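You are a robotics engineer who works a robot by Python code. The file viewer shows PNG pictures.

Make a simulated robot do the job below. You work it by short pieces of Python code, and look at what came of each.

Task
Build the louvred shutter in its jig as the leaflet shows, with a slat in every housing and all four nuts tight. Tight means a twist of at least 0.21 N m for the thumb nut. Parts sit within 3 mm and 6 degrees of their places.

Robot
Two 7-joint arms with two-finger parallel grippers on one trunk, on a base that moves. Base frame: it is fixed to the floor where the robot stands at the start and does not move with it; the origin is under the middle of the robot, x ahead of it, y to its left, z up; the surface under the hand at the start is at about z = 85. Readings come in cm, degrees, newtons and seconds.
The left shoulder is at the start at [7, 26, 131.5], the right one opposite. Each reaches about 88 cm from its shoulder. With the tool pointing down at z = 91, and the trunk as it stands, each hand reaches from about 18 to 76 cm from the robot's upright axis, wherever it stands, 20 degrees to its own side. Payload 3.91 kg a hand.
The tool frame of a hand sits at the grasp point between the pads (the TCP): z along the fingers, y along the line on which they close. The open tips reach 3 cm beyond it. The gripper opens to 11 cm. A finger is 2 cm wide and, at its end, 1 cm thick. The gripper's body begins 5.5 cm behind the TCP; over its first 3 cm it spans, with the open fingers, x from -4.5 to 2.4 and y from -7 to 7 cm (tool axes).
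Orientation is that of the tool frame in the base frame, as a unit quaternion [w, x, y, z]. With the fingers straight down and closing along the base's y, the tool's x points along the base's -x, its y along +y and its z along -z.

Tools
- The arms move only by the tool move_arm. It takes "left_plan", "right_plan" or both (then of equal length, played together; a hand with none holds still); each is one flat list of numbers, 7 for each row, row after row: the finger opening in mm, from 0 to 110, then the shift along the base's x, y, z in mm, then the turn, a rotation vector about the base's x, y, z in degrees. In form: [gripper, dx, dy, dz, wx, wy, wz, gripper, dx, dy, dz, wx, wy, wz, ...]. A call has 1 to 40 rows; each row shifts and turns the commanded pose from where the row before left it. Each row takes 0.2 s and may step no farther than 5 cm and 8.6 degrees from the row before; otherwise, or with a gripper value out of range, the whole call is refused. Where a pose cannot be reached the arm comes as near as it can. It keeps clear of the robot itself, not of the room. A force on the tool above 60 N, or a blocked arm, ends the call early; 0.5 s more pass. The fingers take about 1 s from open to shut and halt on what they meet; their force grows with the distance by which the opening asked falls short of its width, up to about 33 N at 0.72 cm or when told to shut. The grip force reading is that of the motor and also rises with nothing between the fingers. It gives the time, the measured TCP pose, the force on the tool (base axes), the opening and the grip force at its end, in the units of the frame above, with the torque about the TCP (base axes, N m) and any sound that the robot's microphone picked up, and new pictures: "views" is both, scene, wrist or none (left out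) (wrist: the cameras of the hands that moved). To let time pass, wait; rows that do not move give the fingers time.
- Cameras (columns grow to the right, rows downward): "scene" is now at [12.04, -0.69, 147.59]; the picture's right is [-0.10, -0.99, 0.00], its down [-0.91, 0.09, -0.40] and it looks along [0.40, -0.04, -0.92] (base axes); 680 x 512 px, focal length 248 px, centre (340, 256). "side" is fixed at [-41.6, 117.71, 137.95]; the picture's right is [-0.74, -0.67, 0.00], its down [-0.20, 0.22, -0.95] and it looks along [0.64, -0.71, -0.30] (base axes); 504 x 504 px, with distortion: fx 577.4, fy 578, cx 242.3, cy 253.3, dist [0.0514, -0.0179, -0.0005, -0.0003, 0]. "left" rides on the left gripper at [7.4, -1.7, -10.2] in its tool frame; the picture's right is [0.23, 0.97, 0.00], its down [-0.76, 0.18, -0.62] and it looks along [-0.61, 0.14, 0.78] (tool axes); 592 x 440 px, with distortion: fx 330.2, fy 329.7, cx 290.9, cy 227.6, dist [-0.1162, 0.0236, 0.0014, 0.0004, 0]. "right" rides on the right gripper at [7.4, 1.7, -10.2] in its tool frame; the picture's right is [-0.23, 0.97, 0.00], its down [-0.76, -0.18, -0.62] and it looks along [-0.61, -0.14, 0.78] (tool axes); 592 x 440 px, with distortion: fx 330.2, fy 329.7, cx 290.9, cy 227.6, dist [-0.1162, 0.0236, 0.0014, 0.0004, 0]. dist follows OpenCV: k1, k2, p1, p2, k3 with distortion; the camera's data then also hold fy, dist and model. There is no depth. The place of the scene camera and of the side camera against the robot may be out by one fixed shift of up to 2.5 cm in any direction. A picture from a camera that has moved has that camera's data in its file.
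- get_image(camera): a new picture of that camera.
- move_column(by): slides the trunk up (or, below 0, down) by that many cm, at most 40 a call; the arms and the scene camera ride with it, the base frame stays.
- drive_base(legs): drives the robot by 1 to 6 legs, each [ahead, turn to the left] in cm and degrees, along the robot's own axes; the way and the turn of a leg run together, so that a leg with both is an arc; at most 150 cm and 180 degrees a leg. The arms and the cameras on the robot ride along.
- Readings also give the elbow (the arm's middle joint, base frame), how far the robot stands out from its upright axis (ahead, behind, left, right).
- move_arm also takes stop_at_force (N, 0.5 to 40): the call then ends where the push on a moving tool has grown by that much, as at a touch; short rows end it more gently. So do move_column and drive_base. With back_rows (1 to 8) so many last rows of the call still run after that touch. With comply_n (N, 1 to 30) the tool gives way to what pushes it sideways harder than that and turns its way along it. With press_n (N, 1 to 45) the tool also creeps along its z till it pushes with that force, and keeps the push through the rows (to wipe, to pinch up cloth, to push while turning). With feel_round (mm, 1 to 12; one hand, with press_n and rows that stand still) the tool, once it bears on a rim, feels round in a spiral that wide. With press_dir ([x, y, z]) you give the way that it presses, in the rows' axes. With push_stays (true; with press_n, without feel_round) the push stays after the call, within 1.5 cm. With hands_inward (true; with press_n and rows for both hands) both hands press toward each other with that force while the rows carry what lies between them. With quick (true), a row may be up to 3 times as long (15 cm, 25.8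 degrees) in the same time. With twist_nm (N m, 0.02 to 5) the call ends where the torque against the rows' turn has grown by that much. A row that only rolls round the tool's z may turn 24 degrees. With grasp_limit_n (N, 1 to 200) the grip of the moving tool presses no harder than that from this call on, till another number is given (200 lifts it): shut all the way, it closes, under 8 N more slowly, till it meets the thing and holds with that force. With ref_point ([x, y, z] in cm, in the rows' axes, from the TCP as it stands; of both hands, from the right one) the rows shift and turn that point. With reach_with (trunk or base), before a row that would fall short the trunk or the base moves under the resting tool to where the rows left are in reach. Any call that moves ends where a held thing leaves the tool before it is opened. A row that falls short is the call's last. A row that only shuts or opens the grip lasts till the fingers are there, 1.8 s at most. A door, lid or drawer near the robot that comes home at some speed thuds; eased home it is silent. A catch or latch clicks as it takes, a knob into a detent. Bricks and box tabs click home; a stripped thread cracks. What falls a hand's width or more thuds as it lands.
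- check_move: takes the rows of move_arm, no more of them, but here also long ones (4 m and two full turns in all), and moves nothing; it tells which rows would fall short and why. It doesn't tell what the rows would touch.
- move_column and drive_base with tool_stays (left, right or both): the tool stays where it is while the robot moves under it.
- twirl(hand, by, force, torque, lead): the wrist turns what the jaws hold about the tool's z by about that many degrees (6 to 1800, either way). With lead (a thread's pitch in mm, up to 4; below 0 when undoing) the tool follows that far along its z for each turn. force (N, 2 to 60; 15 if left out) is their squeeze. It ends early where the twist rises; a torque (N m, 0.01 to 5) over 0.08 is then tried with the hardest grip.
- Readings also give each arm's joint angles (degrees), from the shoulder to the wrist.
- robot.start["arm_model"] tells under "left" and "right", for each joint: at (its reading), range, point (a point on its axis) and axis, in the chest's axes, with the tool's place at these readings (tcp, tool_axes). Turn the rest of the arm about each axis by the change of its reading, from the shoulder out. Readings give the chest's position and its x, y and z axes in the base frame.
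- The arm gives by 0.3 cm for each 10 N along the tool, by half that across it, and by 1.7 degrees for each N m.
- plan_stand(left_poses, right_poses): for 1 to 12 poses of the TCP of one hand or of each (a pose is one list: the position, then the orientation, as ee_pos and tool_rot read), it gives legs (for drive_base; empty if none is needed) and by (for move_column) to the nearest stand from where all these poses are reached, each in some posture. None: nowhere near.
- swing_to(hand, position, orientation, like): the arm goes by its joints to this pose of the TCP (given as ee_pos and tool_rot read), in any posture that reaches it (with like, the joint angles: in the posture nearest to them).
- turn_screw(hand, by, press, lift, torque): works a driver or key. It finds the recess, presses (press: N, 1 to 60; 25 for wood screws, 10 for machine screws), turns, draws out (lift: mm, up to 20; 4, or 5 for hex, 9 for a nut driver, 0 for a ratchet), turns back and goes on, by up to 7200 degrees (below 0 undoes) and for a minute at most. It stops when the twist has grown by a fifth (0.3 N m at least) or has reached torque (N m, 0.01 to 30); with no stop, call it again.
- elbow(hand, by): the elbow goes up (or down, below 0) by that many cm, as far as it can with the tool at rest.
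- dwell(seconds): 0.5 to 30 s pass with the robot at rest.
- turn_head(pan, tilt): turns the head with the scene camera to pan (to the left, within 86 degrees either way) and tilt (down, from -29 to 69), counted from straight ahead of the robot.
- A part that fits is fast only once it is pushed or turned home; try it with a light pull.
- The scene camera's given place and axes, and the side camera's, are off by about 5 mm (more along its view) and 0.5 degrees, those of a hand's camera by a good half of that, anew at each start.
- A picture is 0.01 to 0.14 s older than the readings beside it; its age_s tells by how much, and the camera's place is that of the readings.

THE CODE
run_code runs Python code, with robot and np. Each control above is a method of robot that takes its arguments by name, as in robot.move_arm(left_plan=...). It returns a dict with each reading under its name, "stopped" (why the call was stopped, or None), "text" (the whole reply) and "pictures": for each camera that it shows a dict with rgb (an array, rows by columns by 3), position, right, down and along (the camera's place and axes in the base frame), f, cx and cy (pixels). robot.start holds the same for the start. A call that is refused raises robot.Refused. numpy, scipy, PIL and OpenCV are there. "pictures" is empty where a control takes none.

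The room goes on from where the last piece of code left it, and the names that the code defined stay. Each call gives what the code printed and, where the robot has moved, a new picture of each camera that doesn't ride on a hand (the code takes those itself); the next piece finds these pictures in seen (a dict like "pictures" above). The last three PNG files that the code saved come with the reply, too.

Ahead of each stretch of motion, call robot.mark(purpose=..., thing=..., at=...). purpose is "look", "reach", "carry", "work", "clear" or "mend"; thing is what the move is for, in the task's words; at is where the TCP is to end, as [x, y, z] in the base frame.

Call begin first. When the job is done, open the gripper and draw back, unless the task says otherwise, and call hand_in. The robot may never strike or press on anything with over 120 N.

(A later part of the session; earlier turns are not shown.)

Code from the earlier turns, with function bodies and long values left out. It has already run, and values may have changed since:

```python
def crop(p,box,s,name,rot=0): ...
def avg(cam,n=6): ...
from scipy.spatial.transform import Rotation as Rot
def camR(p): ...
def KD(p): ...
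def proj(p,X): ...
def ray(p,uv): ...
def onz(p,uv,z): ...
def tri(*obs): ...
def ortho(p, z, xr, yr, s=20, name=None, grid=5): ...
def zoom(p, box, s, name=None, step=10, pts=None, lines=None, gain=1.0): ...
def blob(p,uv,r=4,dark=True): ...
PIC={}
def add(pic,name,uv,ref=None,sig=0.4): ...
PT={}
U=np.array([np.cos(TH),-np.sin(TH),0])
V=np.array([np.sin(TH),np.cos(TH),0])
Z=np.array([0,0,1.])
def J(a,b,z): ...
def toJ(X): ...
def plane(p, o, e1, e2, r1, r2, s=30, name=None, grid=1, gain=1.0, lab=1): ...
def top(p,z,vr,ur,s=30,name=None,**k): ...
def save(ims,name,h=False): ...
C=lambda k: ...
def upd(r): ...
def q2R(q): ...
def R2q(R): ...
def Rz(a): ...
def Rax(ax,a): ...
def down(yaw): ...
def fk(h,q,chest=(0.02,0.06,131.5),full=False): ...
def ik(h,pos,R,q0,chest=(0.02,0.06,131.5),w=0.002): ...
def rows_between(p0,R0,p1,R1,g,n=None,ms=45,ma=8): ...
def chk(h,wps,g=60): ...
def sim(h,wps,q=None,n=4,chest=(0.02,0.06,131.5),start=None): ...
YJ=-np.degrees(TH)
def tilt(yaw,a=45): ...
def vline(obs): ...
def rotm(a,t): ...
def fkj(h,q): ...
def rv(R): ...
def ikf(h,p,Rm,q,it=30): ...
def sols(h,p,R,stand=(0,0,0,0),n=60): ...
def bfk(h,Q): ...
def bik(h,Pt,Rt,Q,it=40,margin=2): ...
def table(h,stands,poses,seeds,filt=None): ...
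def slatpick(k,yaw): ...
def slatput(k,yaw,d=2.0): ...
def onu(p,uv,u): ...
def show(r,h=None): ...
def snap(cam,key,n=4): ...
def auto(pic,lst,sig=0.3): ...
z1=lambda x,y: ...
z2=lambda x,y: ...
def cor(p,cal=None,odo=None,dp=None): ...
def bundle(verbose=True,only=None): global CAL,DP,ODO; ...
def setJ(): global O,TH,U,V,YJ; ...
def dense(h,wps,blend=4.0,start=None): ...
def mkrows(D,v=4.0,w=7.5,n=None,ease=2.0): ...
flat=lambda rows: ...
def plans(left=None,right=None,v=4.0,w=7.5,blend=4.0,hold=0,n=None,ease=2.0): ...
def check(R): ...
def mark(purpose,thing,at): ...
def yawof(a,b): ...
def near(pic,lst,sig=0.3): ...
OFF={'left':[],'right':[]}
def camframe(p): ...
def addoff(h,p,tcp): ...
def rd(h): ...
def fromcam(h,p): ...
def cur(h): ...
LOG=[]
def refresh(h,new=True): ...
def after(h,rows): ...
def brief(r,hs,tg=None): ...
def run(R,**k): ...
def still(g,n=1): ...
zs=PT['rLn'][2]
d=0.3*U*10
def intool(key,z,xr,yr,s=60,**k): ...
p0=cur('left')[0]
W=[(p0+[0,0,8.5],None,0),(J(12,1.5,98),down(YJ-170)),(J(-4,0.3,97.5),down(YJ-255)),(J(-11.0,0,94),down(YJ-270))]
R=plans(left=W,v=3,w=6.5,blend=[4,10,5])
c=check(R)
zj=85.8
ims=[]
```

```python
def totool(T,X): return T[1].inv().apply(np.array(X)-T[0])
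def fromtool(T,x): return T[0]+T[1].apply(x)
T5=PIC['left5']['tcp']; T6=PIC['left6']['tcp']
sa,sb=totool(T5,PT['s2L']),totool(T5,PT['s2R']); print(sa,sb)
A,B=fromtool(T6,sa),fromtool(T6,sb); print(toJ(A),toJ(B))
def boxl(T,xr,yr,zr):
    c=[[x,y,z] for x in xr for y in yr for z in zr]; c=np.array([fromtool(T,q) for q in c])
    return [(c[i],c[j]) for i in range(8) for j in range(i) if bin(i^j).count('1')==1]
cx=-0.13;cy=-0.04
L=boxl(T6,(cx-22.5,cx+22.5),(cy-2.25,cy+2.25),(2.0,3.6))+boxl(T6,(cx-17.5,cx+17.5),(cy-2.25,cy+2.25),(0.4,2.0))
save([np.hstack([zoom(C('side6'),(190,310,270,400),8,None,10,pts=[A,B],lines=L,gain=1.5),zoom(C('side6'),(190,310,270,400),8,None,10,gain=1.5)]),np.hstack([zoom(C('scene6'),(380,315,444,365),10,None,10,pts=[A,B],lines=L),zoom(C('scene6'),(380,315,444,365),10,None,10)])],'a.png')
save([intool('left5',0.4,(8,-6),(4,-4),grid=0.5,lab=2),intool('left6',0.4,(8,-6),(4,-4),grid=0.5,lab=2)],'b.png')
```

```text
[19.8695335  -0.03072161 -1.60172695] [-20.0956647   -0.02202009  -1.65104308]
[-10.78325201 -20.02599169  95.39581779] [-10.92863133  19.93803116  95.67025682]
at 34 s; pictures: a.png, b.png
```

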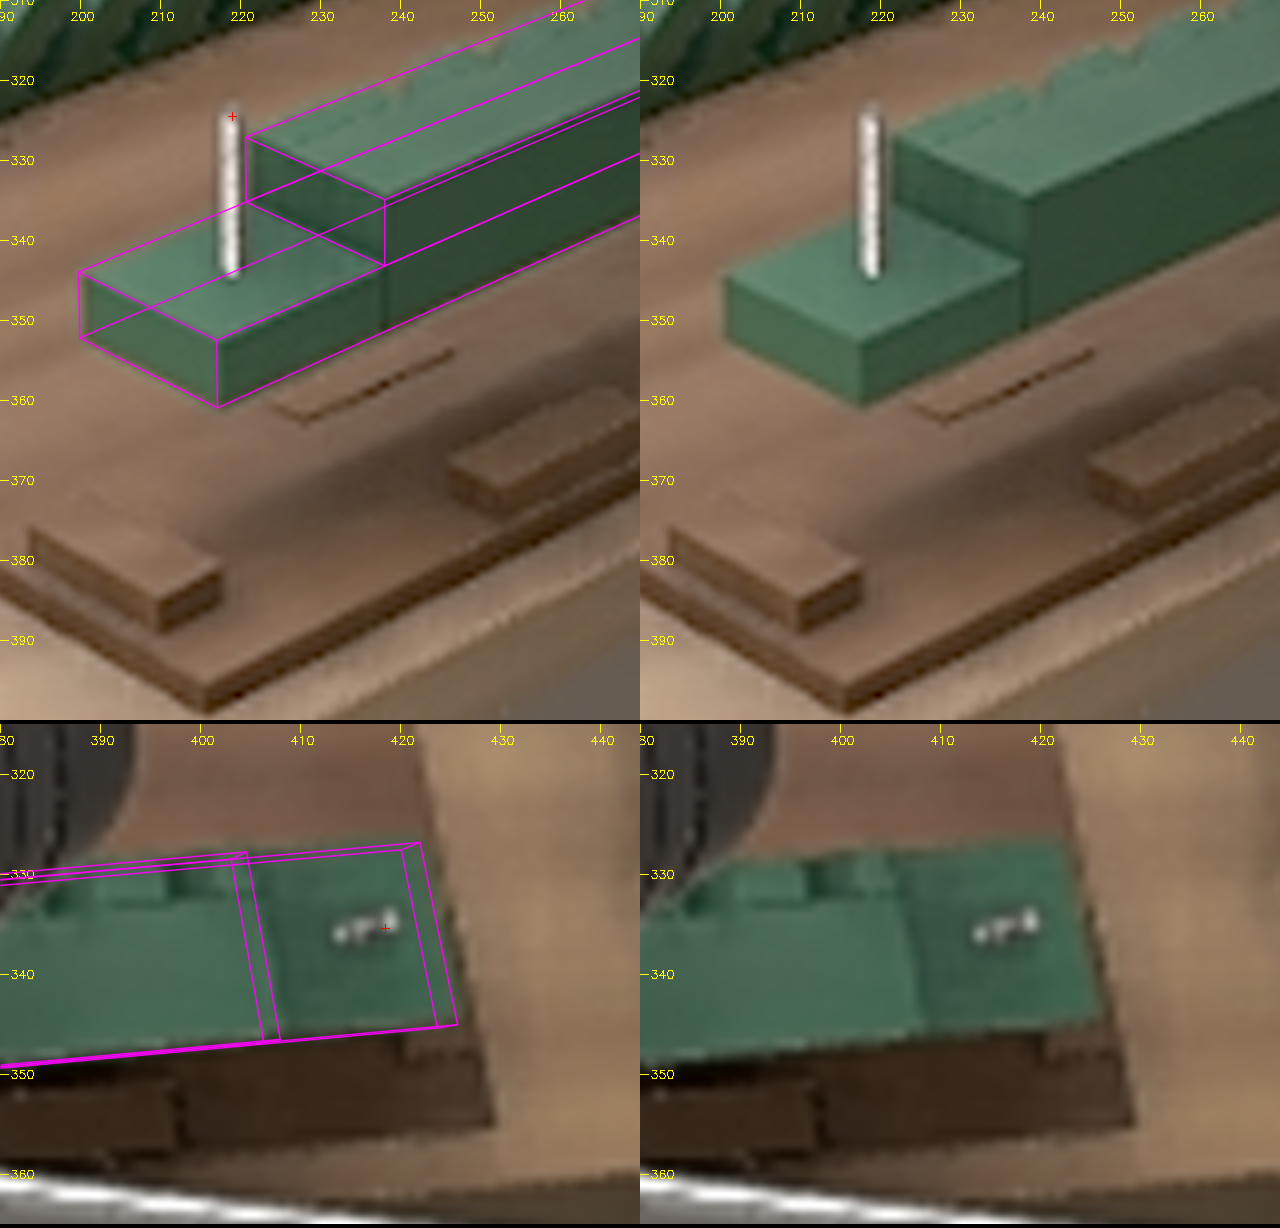

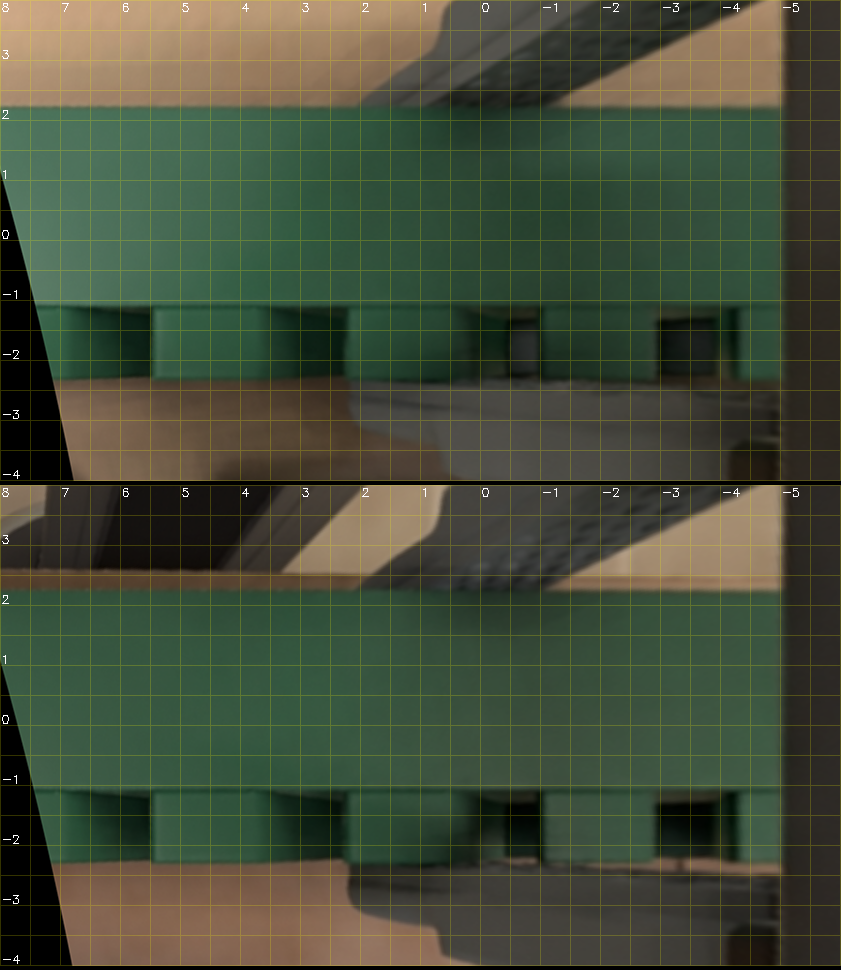

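```python
Rp=down(YJ+90); tp=J(-11.27,-0.12,91.5)
R=plans(left=[(tp,Rp,0)],v=1.2,w=2); r=run(R)
```

```text
left J [-11.43  -0.08  91.6 ] yaw 89.96 err [-0.16  0.04  0.1 ] [-0.2  -0.16 -0.04] rd [ 0.15  0.09 -0.04] 
  F_J [-0.7 -0.  -2.9] T_J [ 0.03 -0.01 -0.02] w 4.49 33.4 q [60.8, -19.0, -128.8, 112.8, -74.8, -36.3, -32.7] el [44.86, 36.36, 123.65]
  t 35.3 chest z 142.32 []
at 35 s; pictures: scene, side
```

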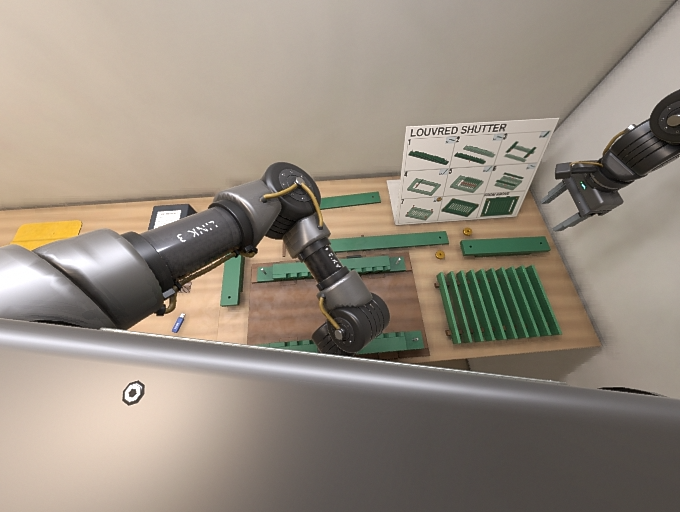

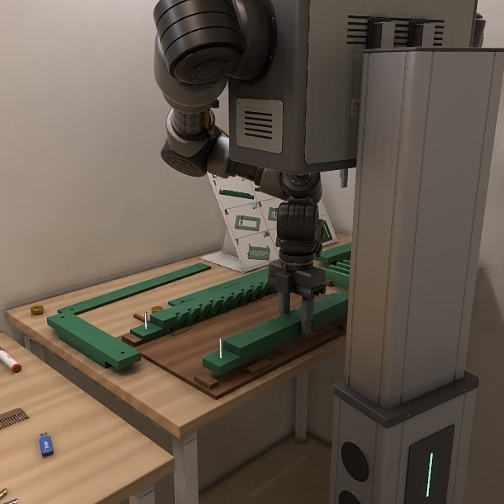

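```python
snap('left','left7',6); snap('side','side7',6); snap('scene','scene7',6)
save([top(C(k),86.05,(16,-2),(10,-8),45,grid=0.5,lab=2,gain=1.3) for k in ['left6','left7']],'a.png',h=True)
T7=PIC['left7']['tcp']
L=boxl(T7,(cx-22.5,cx+22.5),(cy-2.25,cy+2.25),(2.0,3.6))+boxl(T7,(cx-17.5,cx+17.5),(cy-2.25,cy+2.25),(0.4,2.0))
def boxJ(ur,vr,zr):
    c=np.array([J(x,y,z) for x in ur for y in vr for z in zr]); return [(c[i],c[j]) for i in range(8) for j in range(i) if bin(i^j).count('1')==1]
LB=boxJ((-13.5,-9),(22.6,24.4),(85.9,86.9))+boxJ((-13.5,-9),(-22.6,-24.4),(85.9,86.9))+boxJ((-13.55,-15.35),(11,16),(85.9,86.9))+boxJ((-13.55,-15.35),(-11,-16),(85.9,86.9))
save([np.hstack([zoom(C('side7'),(190,320,280,400),8,None,10,lines=L+LB,gain=1.5),zoom(C('side7'),(190,320,280,400),8,None,10,gain=1.5)]),np.hstack([zoom(C('scene7'),(372,315,444,365),10,None,10,lines=L+LB),zoom(C('scene7'),(372,315,444,365),10,None,10)])],'b.png')
for l in LOG: print(l[0],'tg',toJ(l[1][0]).round(2),'cam',toJ(l[2][0]).round(2),'rd',toJ(l[3][0]).round(2))
```

```text
left tg [26.33  2.46 88.7 ] cam [26.12  2.56 88.7 ] rd [26.    2.58 88.76]
left tg [26.42  2.56 88.7 ] cam [26.46  2.51 88.71] rd [26.36  2.48 88.67]
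left tg [-11.  -0.  94.] cam [-10.88  -0.15  93.91] rd [-10.75  -0.01  93.87]
left tg [-11.27  -0.12  91.5 ] cam [-11.43  -0.08  91.6 ] rd [-11.29   0.02  91.56]
at 35 s; pictures: a.png, b.png
```

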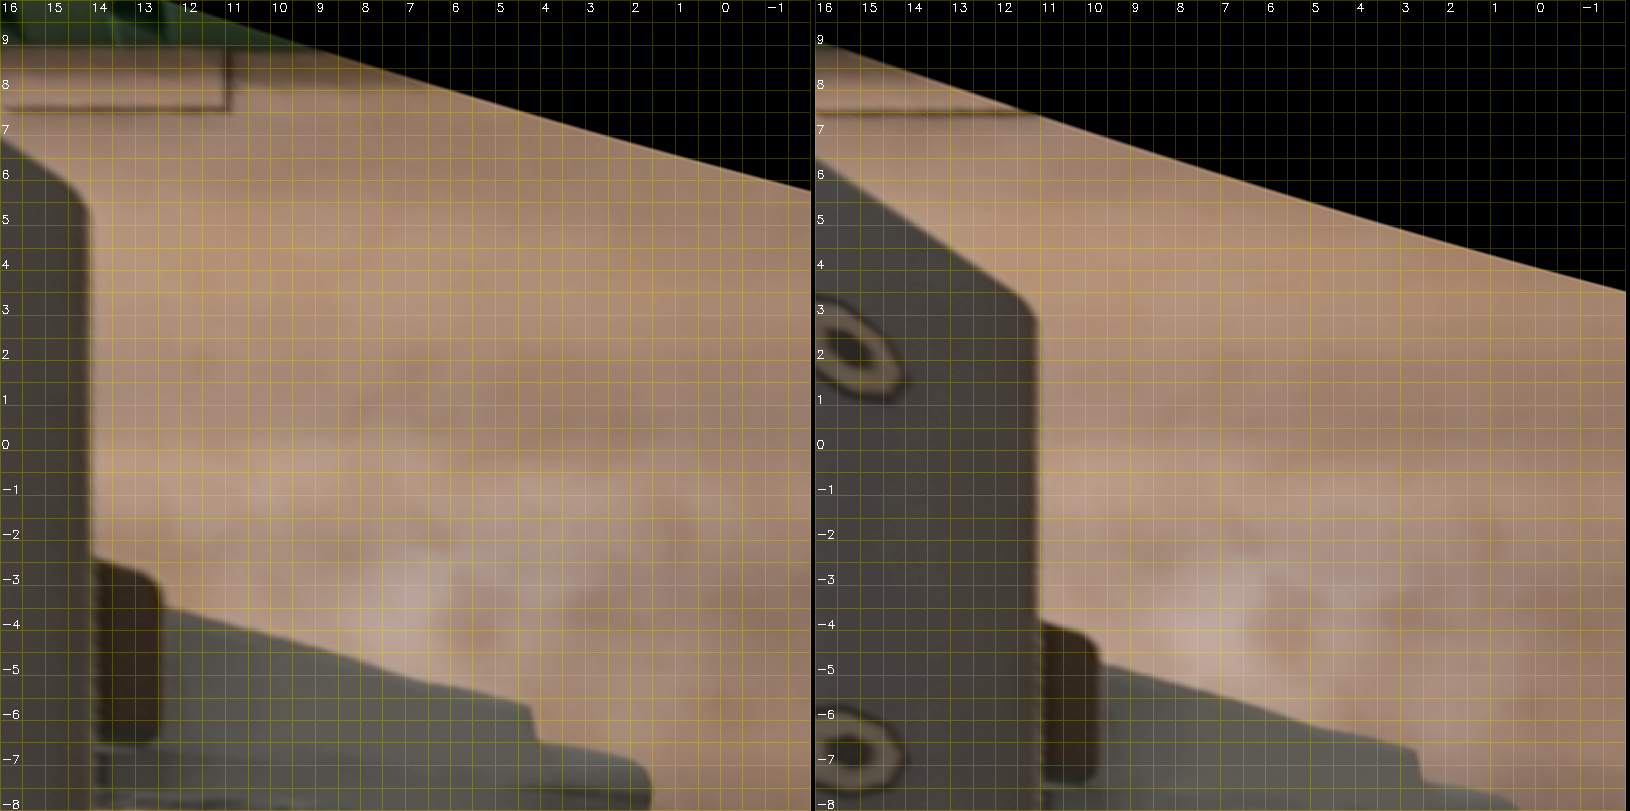

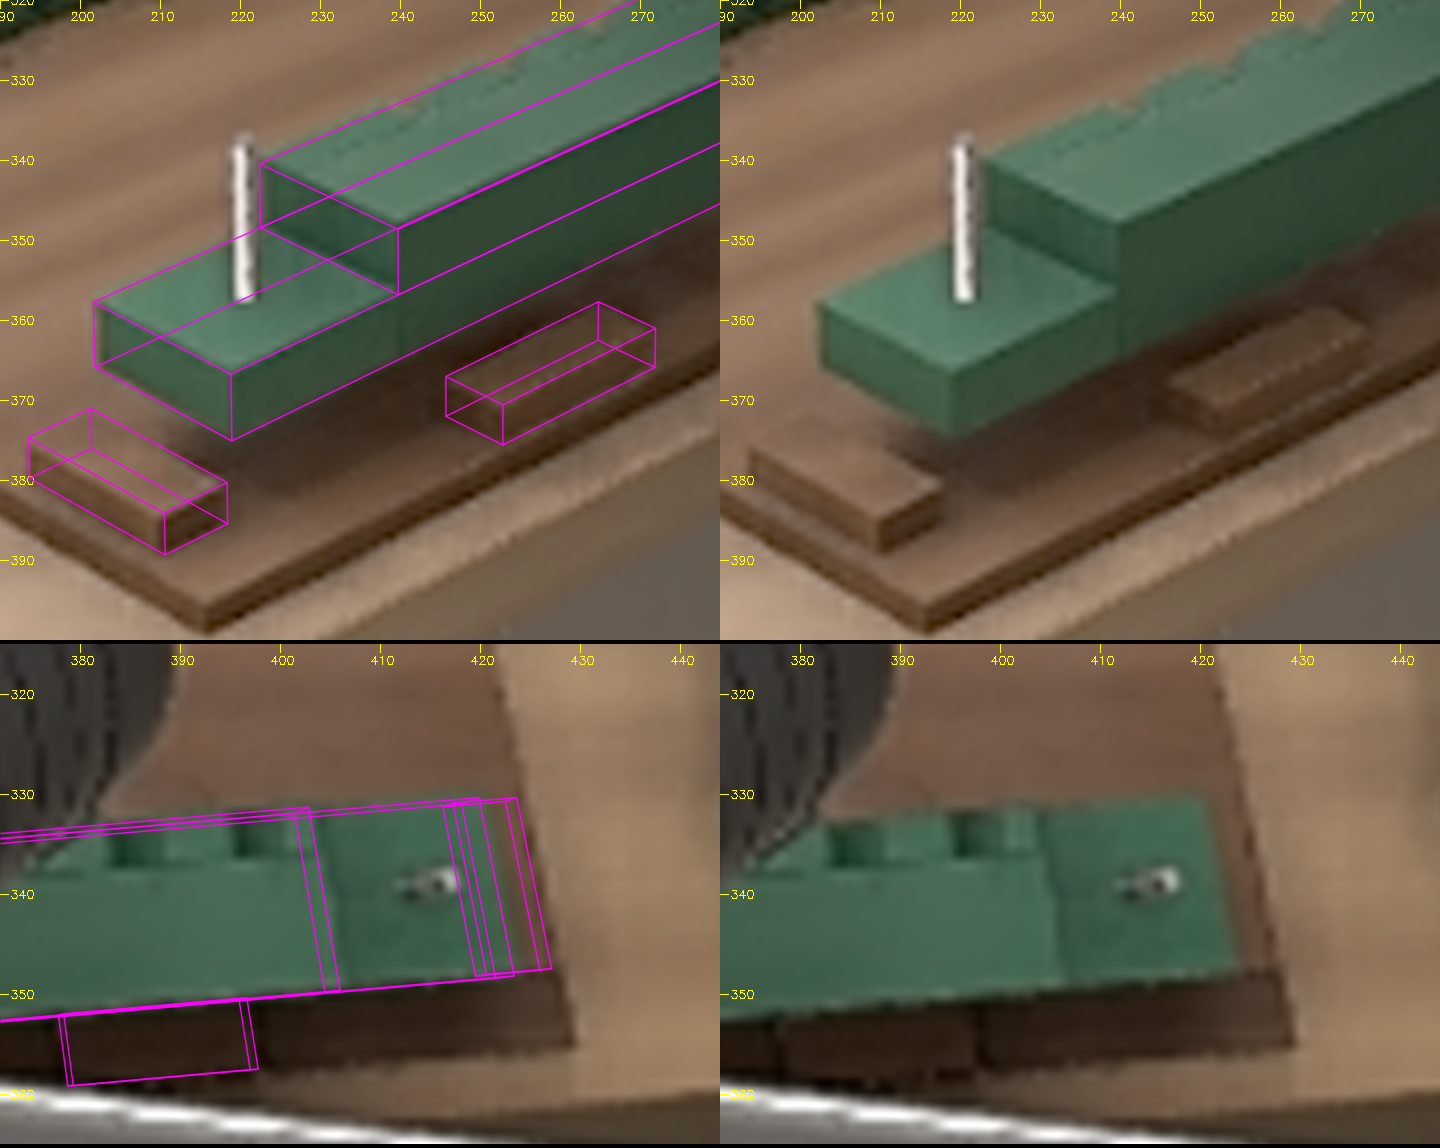

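```python
FROZ={h:(np.mean([o[0] for o in OFF[h]],0),Rot.concatenate([o[1] for o in OFF[h]]).mean()) for h in OFF}
def fromcam(h,p):
    pc,Rc=camframe(p); return pc+Rc.apply(FROZ[h][0]),Rc*FROZ[h][1]
R=plans(left=[(J(-11.24,-0.11,91.1),Rp,0),(J(-11.24,-0.11,89.2),Rp,0)],v=0.3,w=1,blend=0.2,ease=0); print(len(R['left']))
r=run(R,stop_at_force=7)
```

```text
9
left J [-11.23  -0.18  90.09] yaw 90.13 err [ 0.01 -0.07  0.89] [-0.42  0.07  0.13] rd [0.12 0.06 0.04] 
  F_J [ 0.5  0.  -2.1] T_J [-0.16 -0.    0.03] w 4.49 33.4 q [59.4, -17.7, -129.7, 110.2, -72.4, -37.5, -36.8] el [45.11, 37.3, 122.8]
  t 37.4 chest z 142.31 ["stopped in row 8 (left hand): the force on the tool changed by as much as was asked; the commanded pose now lies on the row's line, as far along as the tool got"]
at 37 s; pictures: scene, side
```

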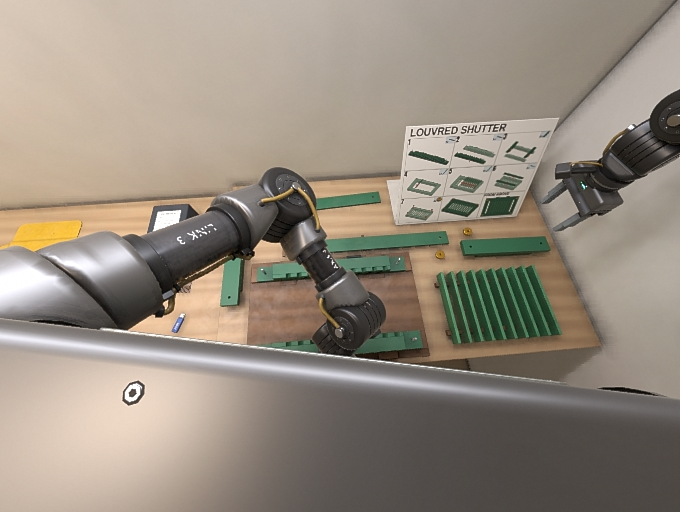

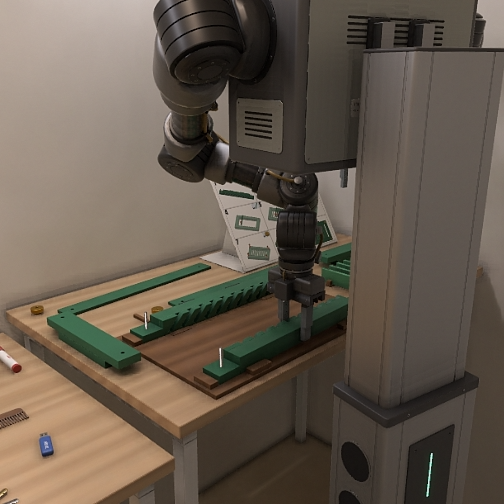

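```python
snap('left','left8',6); snap('side','side8',6); snap('scene','scene8',6)
T8=PIC['left8']['tcp']
L=boxl(T8,(cx-22.5,cx+22.5),(cy-2.25,cy+2.25),(2.0,3.6))+boxl(T8,(cx-17.5,cx+17.5),(cy-2.25,cy+2.25),(0.4,2.0))
save([np.hstack([zoom(C('side8'),(190,320,280,400),8,None,10,lines=L,gain=1.5),zoom(C('side8'),(190,320,280,400),8,None,10,gain=1.5)]),np.hstack([zoom(C('scene8'),(372,315,444,365),10,None,10,lines=L),zoom(C('scene8'),(372,315,444,365),10,None,10)])],'b.png')
save([intool('left7',0.4,(8,-6),(4,-4),grid=0.5,lab=2),intool('left8',0.4,(8,-6),(4,-4),grid=0.5,lab=2)],'a.png')
r=upd(robot.dwell(seconds=0.6)); print(r['text'])
```

```text
clock: 38.0
left_ee_pos: [22.77, 30.23, 90.12]
left_tool_rot: [-0.002, -0.685, 0.729, -0.003]
left_contact_force: [-1.0, -0.6, -0.4]
left_mean force: [0.08, -0.2, -1.17]
left_wrist_torque: [-0.31, 0.04, -0.01]
left_gripper_width: 4.49
left_finger_force: 33.5
left_joint angles: [59.3, -17.6, -129.7, 110.2, -72.4, -37.5, -36.7]
left_elbow: [45.11, 37.3, 122.8]
right_ee_pos: [44.92, -27.01, 108.16]
right_tool_rot: [0.001, 0.737, 0.675, -0.001]
right_contact_force: [1.1, 0.6, 1.0]
right_mean force: [0.06, -0.12, -0.03]
right_wrist_torque: [0.0, 0.01, -0.01]
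right_gripper_width: 7.0
right_finger_force: 0.1
right_joint angles: [99.5, 53.3, -125.2, 82.6, -63.4, 8.9, -159.9]
right_elbow: [23.4, -26.26, 144.5]
trunk travel left (down, up): [-93.4, 0.6]
robot x, y, heading: [6.44, 34.49, -14.3]
stands out: [58.5, 28.4, 33.1, 62.6]
chest position: [6.54, 34.38, 142.32]
chest axes: [[0.9681, -0.2504, -0.0002], [0.2504, 0.9681, 0.0002], [0.0001, -0.0002, 1.0]]
head pan, tilt: [6.1, 67.1]
stops so far: 1
at 38 s; pictures: scene, side, b.png, a.png
```

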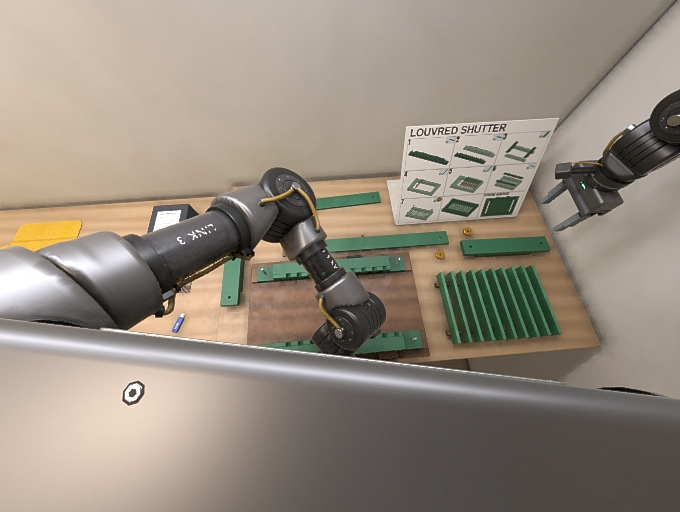

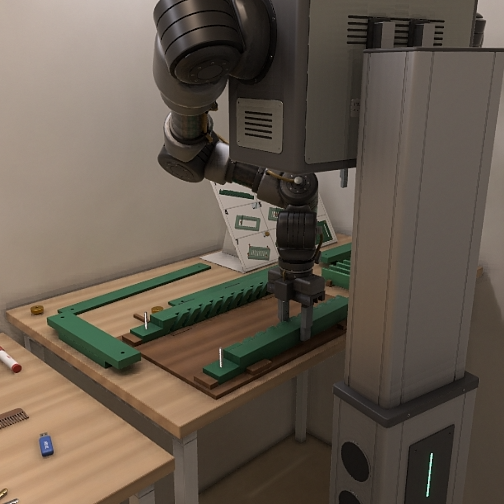

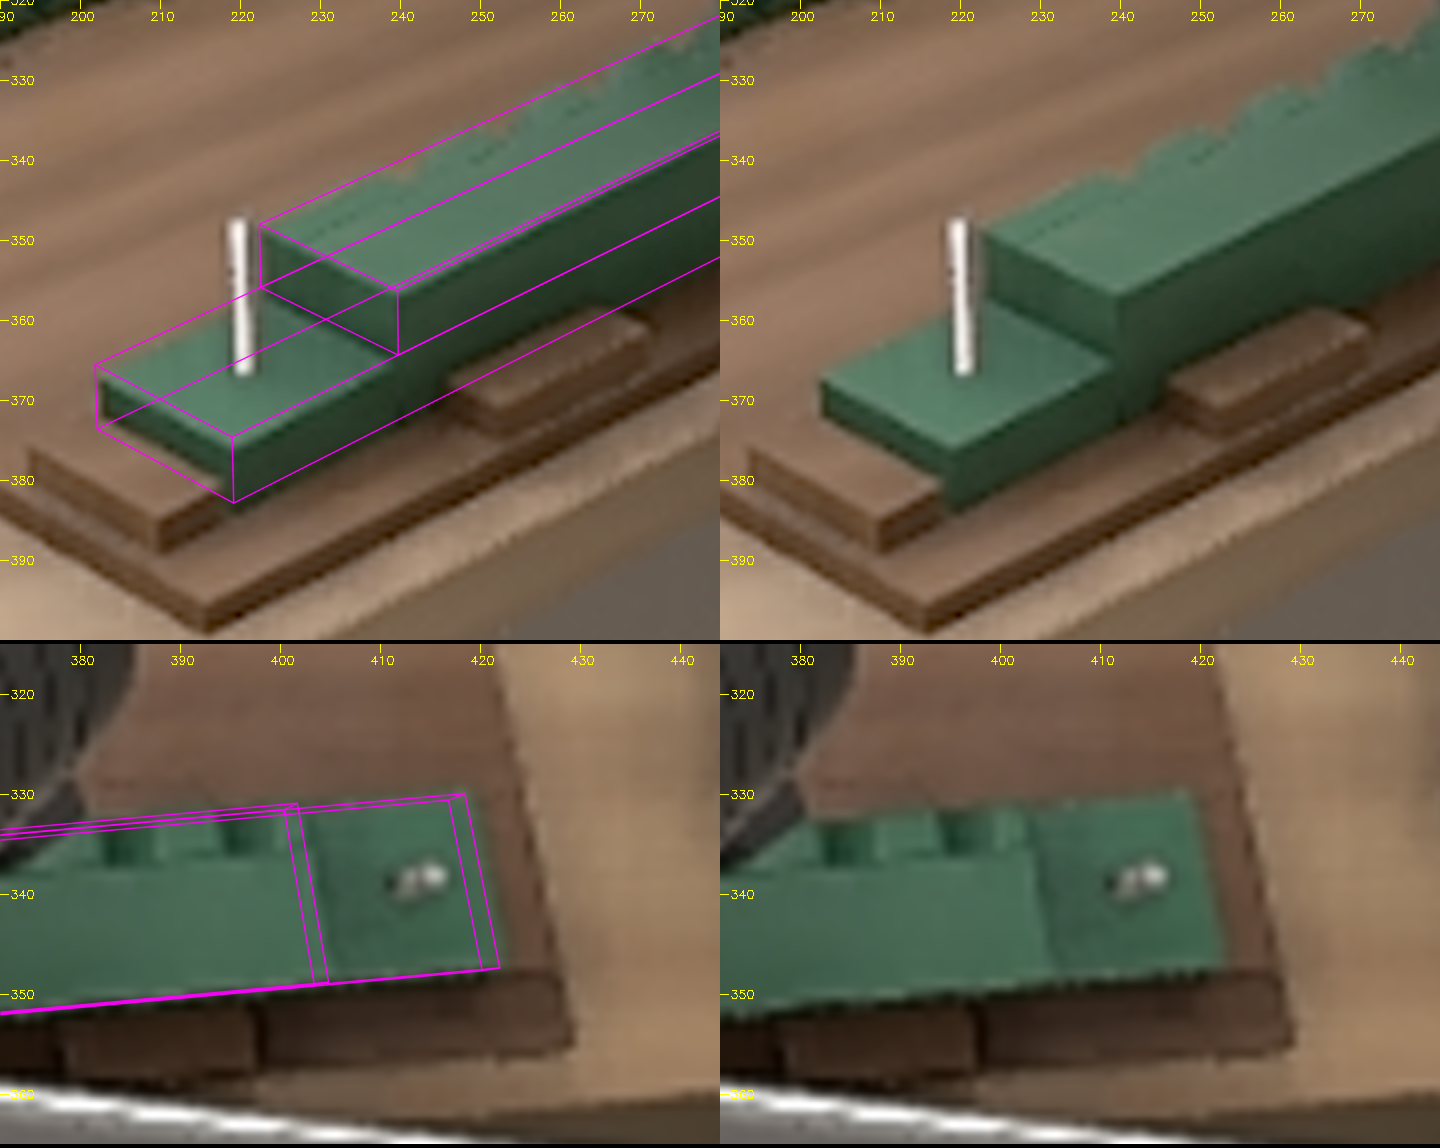

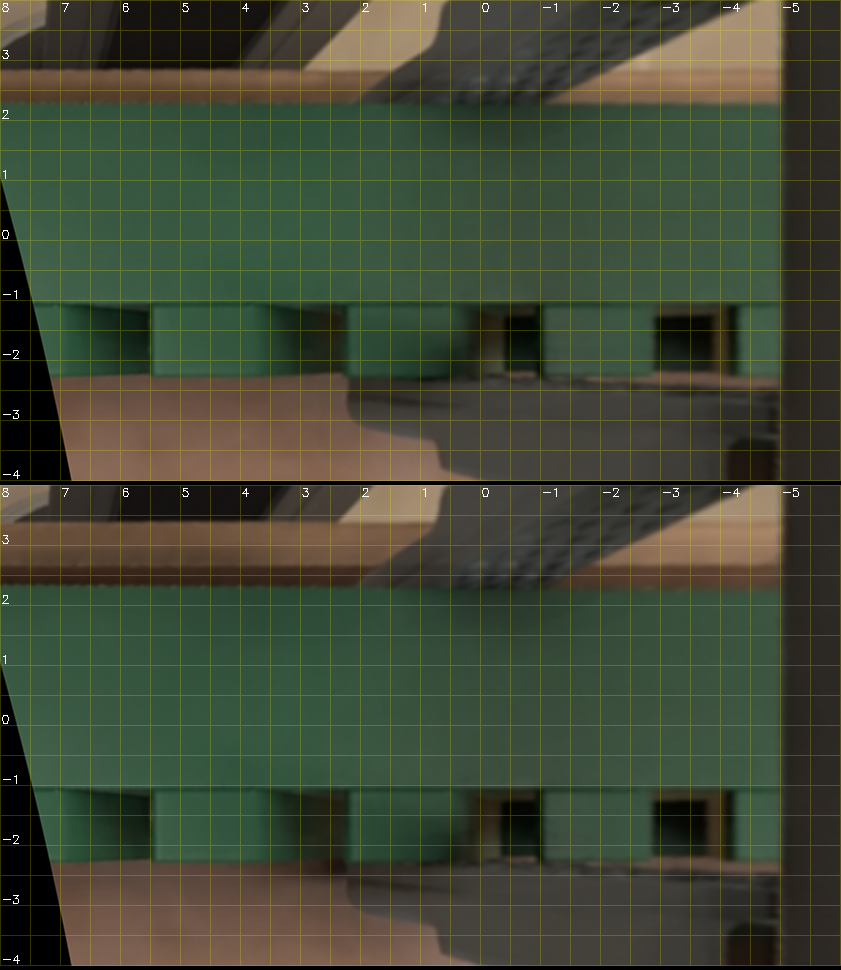

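```python
def rowJ(g,du,dv,dz,w=(0,0,0)): return [g,*((du*U+dv*V+dz*Z)*10),*(w[0]*U+w[1]*V+w[2]*Z)]
mark('carry','second stile',J(-11.25,0,89.5))
r=run({'left':[rowJ(0,0,0.08,0),rowJ(0,0,0.08,0),rowJ(0,0,0,-0.15),rowJ(0,0,0,-0.2),rowJ(0,0,0,-0.2),rowJ(0,0,0,-0.2),rowJ(0,0,0,-0.15)]},stop_at_force=9)
```

```text
left J [-11.23   0.05  89.63] yaw 90.28 err [0.01 0.08 0.44] [ 0.77 -0.01  0.15] rd [0.07 0.09 0.02] 
  F_J [ 0.2 -0.2 -1.4] T_J [ 0.17  0.02 -0.02] w 4.49 33.0 q [58.9, -17.7, -130.0, 109.3, -72.5, -36.9, -37.0] el [44.8, 37.17, 122.27]
  t 40.0 chest z 142.31 ["stopped in row 7 (left hand): the force on the tool changed by as much as was asked; the commanded pose now lies on the row's line, as far along as the tool got"]
at 40 s; pictures: scene, side
```

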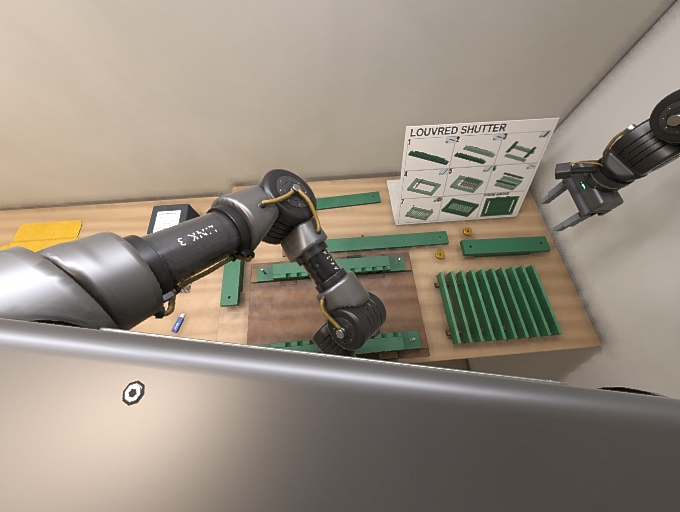

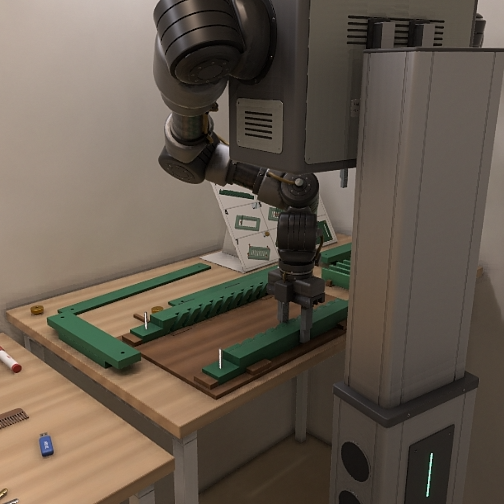

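```python
snap('left','left9',6); snap('side','side9',6); snap('scene','scene9',6)
ZJ=86.0
L=boxJ((-13.5,-9),(-22.5,22.5),(ZJ,ZJ+1.6))+boxJ((-13.5,-9),(-17.5,17.5),(ZJ+1.6,ZJ+3.2))
L1=boxJ((13.5,9),(-22.5,22.5),(ZJ,ZJ+1.6))+boxJ((13.5,9),(-17.5,17.5),(ZJ+1.6,ZJ+3.2))
S=[J(u,v,91.28) for u in(-11.25,11.25) for v in(-20,20)]
save([np.hstack([zoom(C('side9'),(190,320,280,400),8,None,10,lines=L,pts=S,gain=1.5),zoom(C('side9'),(115,290,205,370),8,None,10,lines=L1,pts=S,gain=1.5)]),np.hstack([zoom(C('scene9'),(372,315,444,365),10,None,10,lines=L,pts=S),zoom(C('scene9'),(350,240,422,290),10,None,10,lines=L1,pts=S)])],'b.png')
save([top(C('left9'),ZJ+3.2,(6,-8),(-6,-16),60,grid=0.5,lab=2)],'a.png')
```

```text
at 40 s; pictures: b.png, a.png
```

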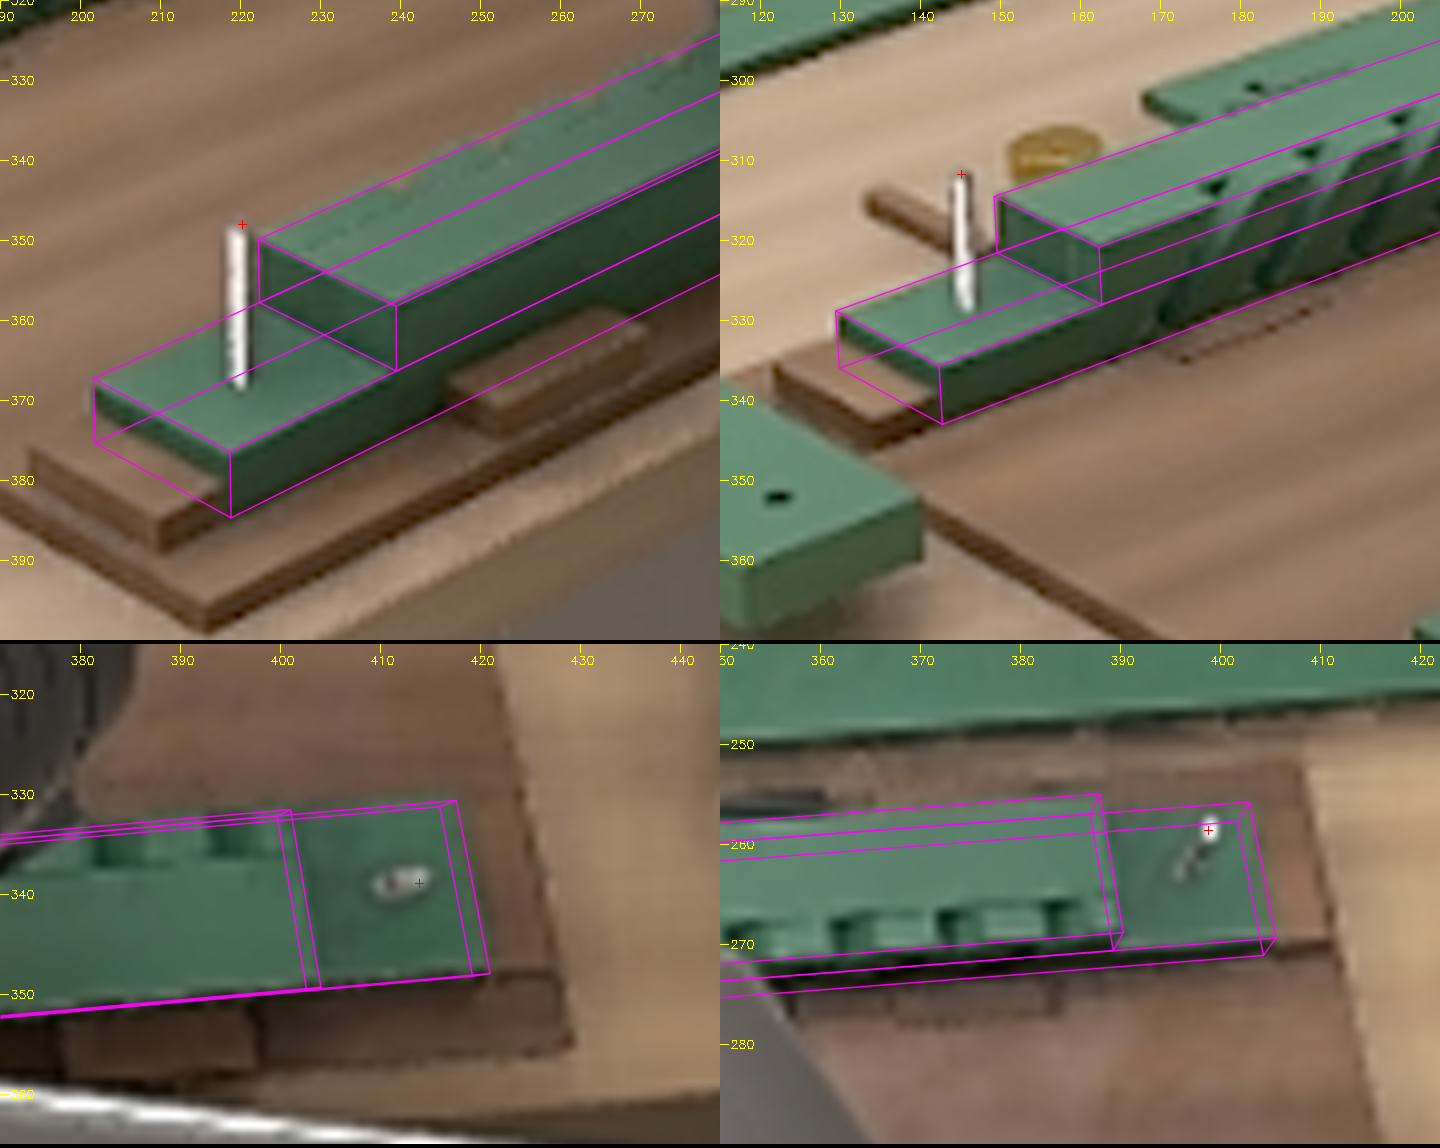

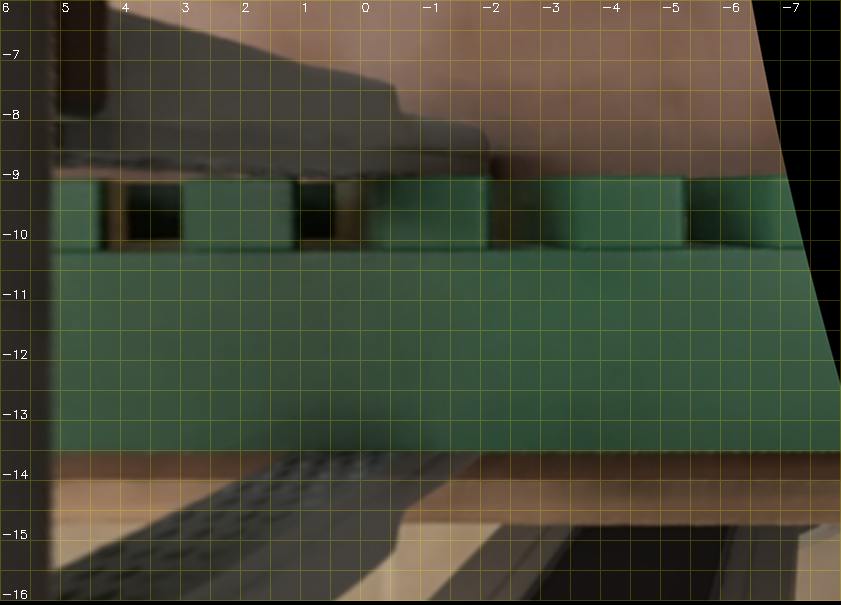

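```python
r=run({'left':[rowJ(0,-0.04,-0.03,-0.06,(-0.1,0,-0.14)),rowJ(0,-0.04,-0.03,-0.1,(-0.1,0,-0.14))]+still(0,3)})
print(r.get('left_mean force'))
```

```text
left J [-11.29  -0.1   89.45] yaw 89.86 err [ 0.01 -0.09 -0.02] [ 0.15 -0.07 -0.14] rd [0.05 0.18 0.05] 
  F_J [ 1.7 -1.3  0. ] T_J [ 0.45 -0.06  0.03] w 4.49 33.0 q [58.7, -17.7, -130.2, 109.0, -72.3, -37.1, -37.8] el [44.66, 37.12, 122.46]
  t 41.1 chest z 142.32 ['left_mean force: [0.7, -0.44, -0.12]', 'right_mean force: [0.05, -0.07, -0.12]']
[0.7, -0.44, -0.12]
at 41 s; pictures: scene, side
```

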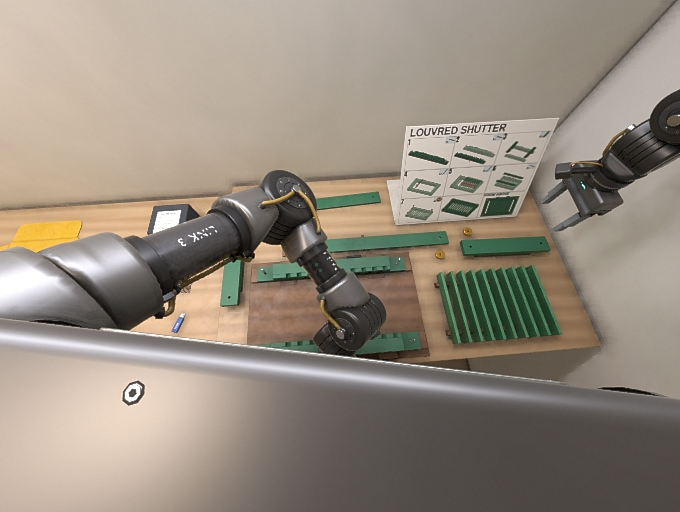

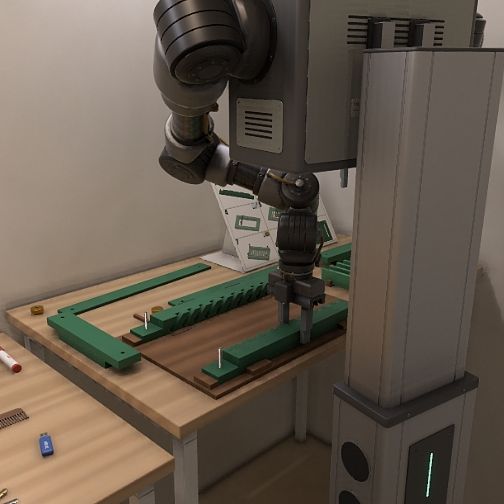

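```python
def virt(h,p,R):
    ref=PIC[h+'3']; Rc=R*FROZ[h][1].inv(); pc=np.array(p)-Rc.apply(FROZ[h][0]); M=Rc.as_matrix().T
    q=dict(ref,position=pc,right=M[0],down=M[1],along=M[2],key=None); return cor(q)
def visible(h,p,R,X,g=70,extra=()):
    c=virt(h,p,R); uv=proj(c,X)
    if not(6<uv[0]<586 and 6<uv[1]<434): return None
    a=totool((np.array(p),R),c['position']); b=totool((np.array(p),R),X); w=g/20
    B=[((-4.5,-5.6,-11),(2.5,5.6,-5.6)),((-1.15,w-.15,-6),(1.15,w+1.15,3.1)),((-1.15,-w-1.15,-6),(1.15,-w+.15,3.1)),((-1.15,w,-6),(1.15,w+1.7,0.2)),((-1.15,-w-1.7,-6),(1.15,-w,0.2))]+list(extra)
    P_=a+np.linspace(0,1,600)[:,None]*(b-a)
    for lo,hi in B:
        if np.all((P_>lo)&(P_<hi),1).any(): return None
    return uv.round(0).tolist()
SL=[J(-11.25,20,91.2),J(11.25,20,91.2)]
for u,v,z,yw in [(-6,8,104,100),(-4,12,106,115),(0,16,106,130),(2,18,108,140),(4,20,108,150),(6,22,110,160),(10,26,110,180),(8,24,112,170)]:
    print((u,v,z,yw),[visible('left',J(u,v,z),down(YJ+yw),X) for X in SL+[PT['rLn'],PT['rLf']]])
for z in(100,104,108,112): print(z,[visible('left',J(15.9,30,z),down(YJ+180),X) for X in SL+[PT['rLn'],PT['rLf']]])
```

```text
(-6, 8, 104, 100) [[294.0, 252.0], [46.0, 172.0], None, None]
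(-4, 12, 106, 115) [[301.0, 219.0], [66.0, 71.0], [116.0, 187.0], None]
(0, 16, 106, 130) [[330.0, 224.0], [144.0, 12.0], [143.0, 148.0], None]
(2, 18, 108, 140) [[334.0, 222.0], None, [167.0, 123.0], None]
(4, 20, 108, 150) [[335.0, 236.0], None, [188.0, 114.0], None]
(6, 22, 110, 160) [[328.0, 241.0], [311.0, 20.0], [213.0, 107.0], None]
(10, 26, 110, 180) [[301.0, 272.0], [364.0, 93.0], [242.0, 126.0], None]
(8, 24, 112, 170) [[317.0, 246.0], [342.0, 49.0], [233.0, 108.0], None]
100 [None, None, [264.0, 242.0], None]
104 [None, None, [267.0, 215.0], None]
108 [None, [387.0, 172.0], [269.0, 193.0], None]
112 [[318.0, 294.0], [378.0, 153.0], [271.0, 175.0], None]
at 41 s; pictures: none, as the robot has not moved
```

```python
p0,R0=cur('left')
mark('clear','second stile',p0+[0,0,6])
R=plans(left=[(p0+[0,0,6],None,64),(J(-4,12,106),down(YJ+115),72)],v=3.5,blend=3)
R['left']=still(62,1)+[[max(x[0],62)]+x[1:] for x in R['left']]
c=check(R)
if 'every row' in c['text']:
    r=run(R)
    snap('left','left10',5); snap('side','side10',6); snap('scene','scene10',6)
    zoom(C('left10'),(0,0,592,330),2.6,'a.png',20,pts=SL+list(PT.values()));
```

```text
10 rows: left hand would fall short: row 8, 9, 10 (row 8: joint 2, 4 at its end (1 is at the shoulder); short by 0.9 cm and 1.0 degrees; the last pose is in reach with the trunk moved by -40.0 cm; with reach_with the robot looks for a place from which the rows are in reach)
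at 41 s; pictures: scene, side
```

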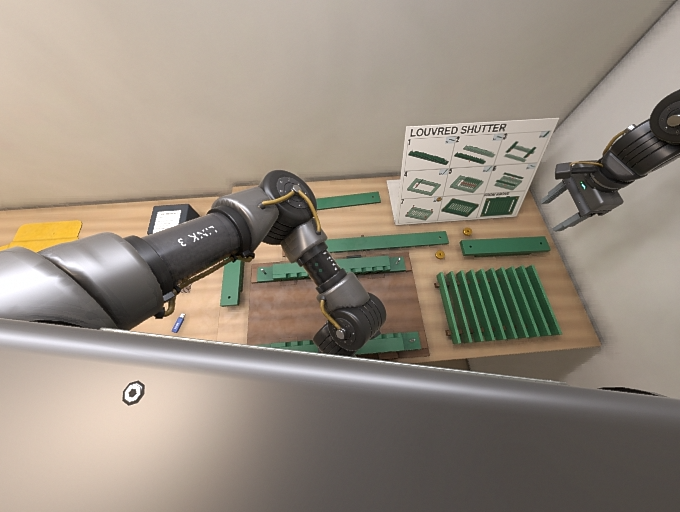

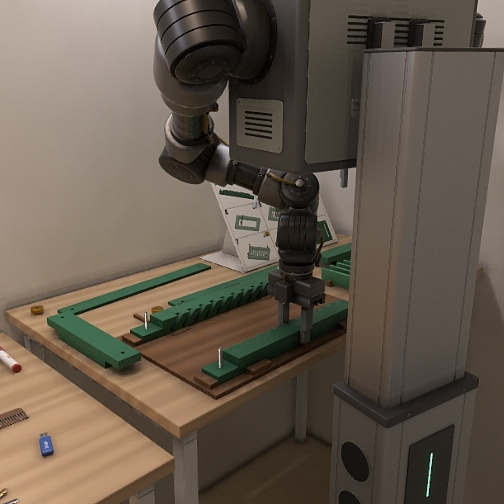

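```python
for u,v,z,yw in [(-3,13,101,115),(-2,14,101,120),(-1,15,101,125),(-2,13,102,120),(0,15,103,125),(1,16,103,130),(-4,14,100,115)]:
    print((u,v,z,yw),round(np.linalg.norm(J(u,v,z+19)-[19.8,57.8,142.3]),1),[visible('left',J(u,v,z),down(YJ+yw),X,72) for X in SL+[PT['rLn'],PT['rLf']]])
R=plans(left=[(p0+[0,0,6],None,64),(J(-2,13,102),down(YJ+120),72)],v=3.5,blend=3)
R['left']=still(62,1)+[[max(x[0],62)]+x[1:] for x in R['left']]
c=check(R)
if 'every row' in c['text']:
    r=run(R)
    snap('left','left10',5); snap('side','side10',6); snap('scene','scene10',6)
    zoom(C('left10'),(0,0,592,330),2.6,'a.png',20,pts=SL+list(PT.values()));
```

```text
(-3, 13, 101, 115) 29.4 [[320.0, 254.0], [41.0, 86.0], [107.0, 215.0], None]
(-2, 14, 101, 120) 29.4 [[326.0, 255.0], [59.0, 61.0], [109.0, 200.0], None]
(-1, 15, 101, 125) 29.4 [[331.0, 257.0], [82.0, 38.0], [114.0, 187.0], None]
(-2, 13, 102, 120) 29.1 [[316.0, 253.0], [62.0, 70.0], [110.0, 201.0], None]
(0, 15, 103, 125) 28.5 [[336.0, 248.0], [113.0, 45.0], [133.0, 182.0], None]
(1, 16, 103, 130) 28.7 [[339.0, 252.0], [139.0, 30.0], [139.0, 171.0], None]
(-4, 14, 100, 115) 29.3 [[319.0, 249.0], [19.0, 67.0], [95.0, 208.0], None]
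10 rows: every row is in reach
left J [ -1.86  13.17 102.24] yaw 119.74 err [0.14 0.17 0.24] [-0.65 -0.1  -0.26] rd [-0.01  0.08 -0.08] 
  F_J [-0.   0.2  0. ] T_J [0.03 0.02 0.01] w 7.19 0.0 q [86.3, -2.2, -134.6, 144.4, -63.3, -38.0, -0.7] el [55.11, 44.98, 137.7]
  t 44.7 chest z 142.1 []
at 45 s; pictures: scene, side, a.png
```

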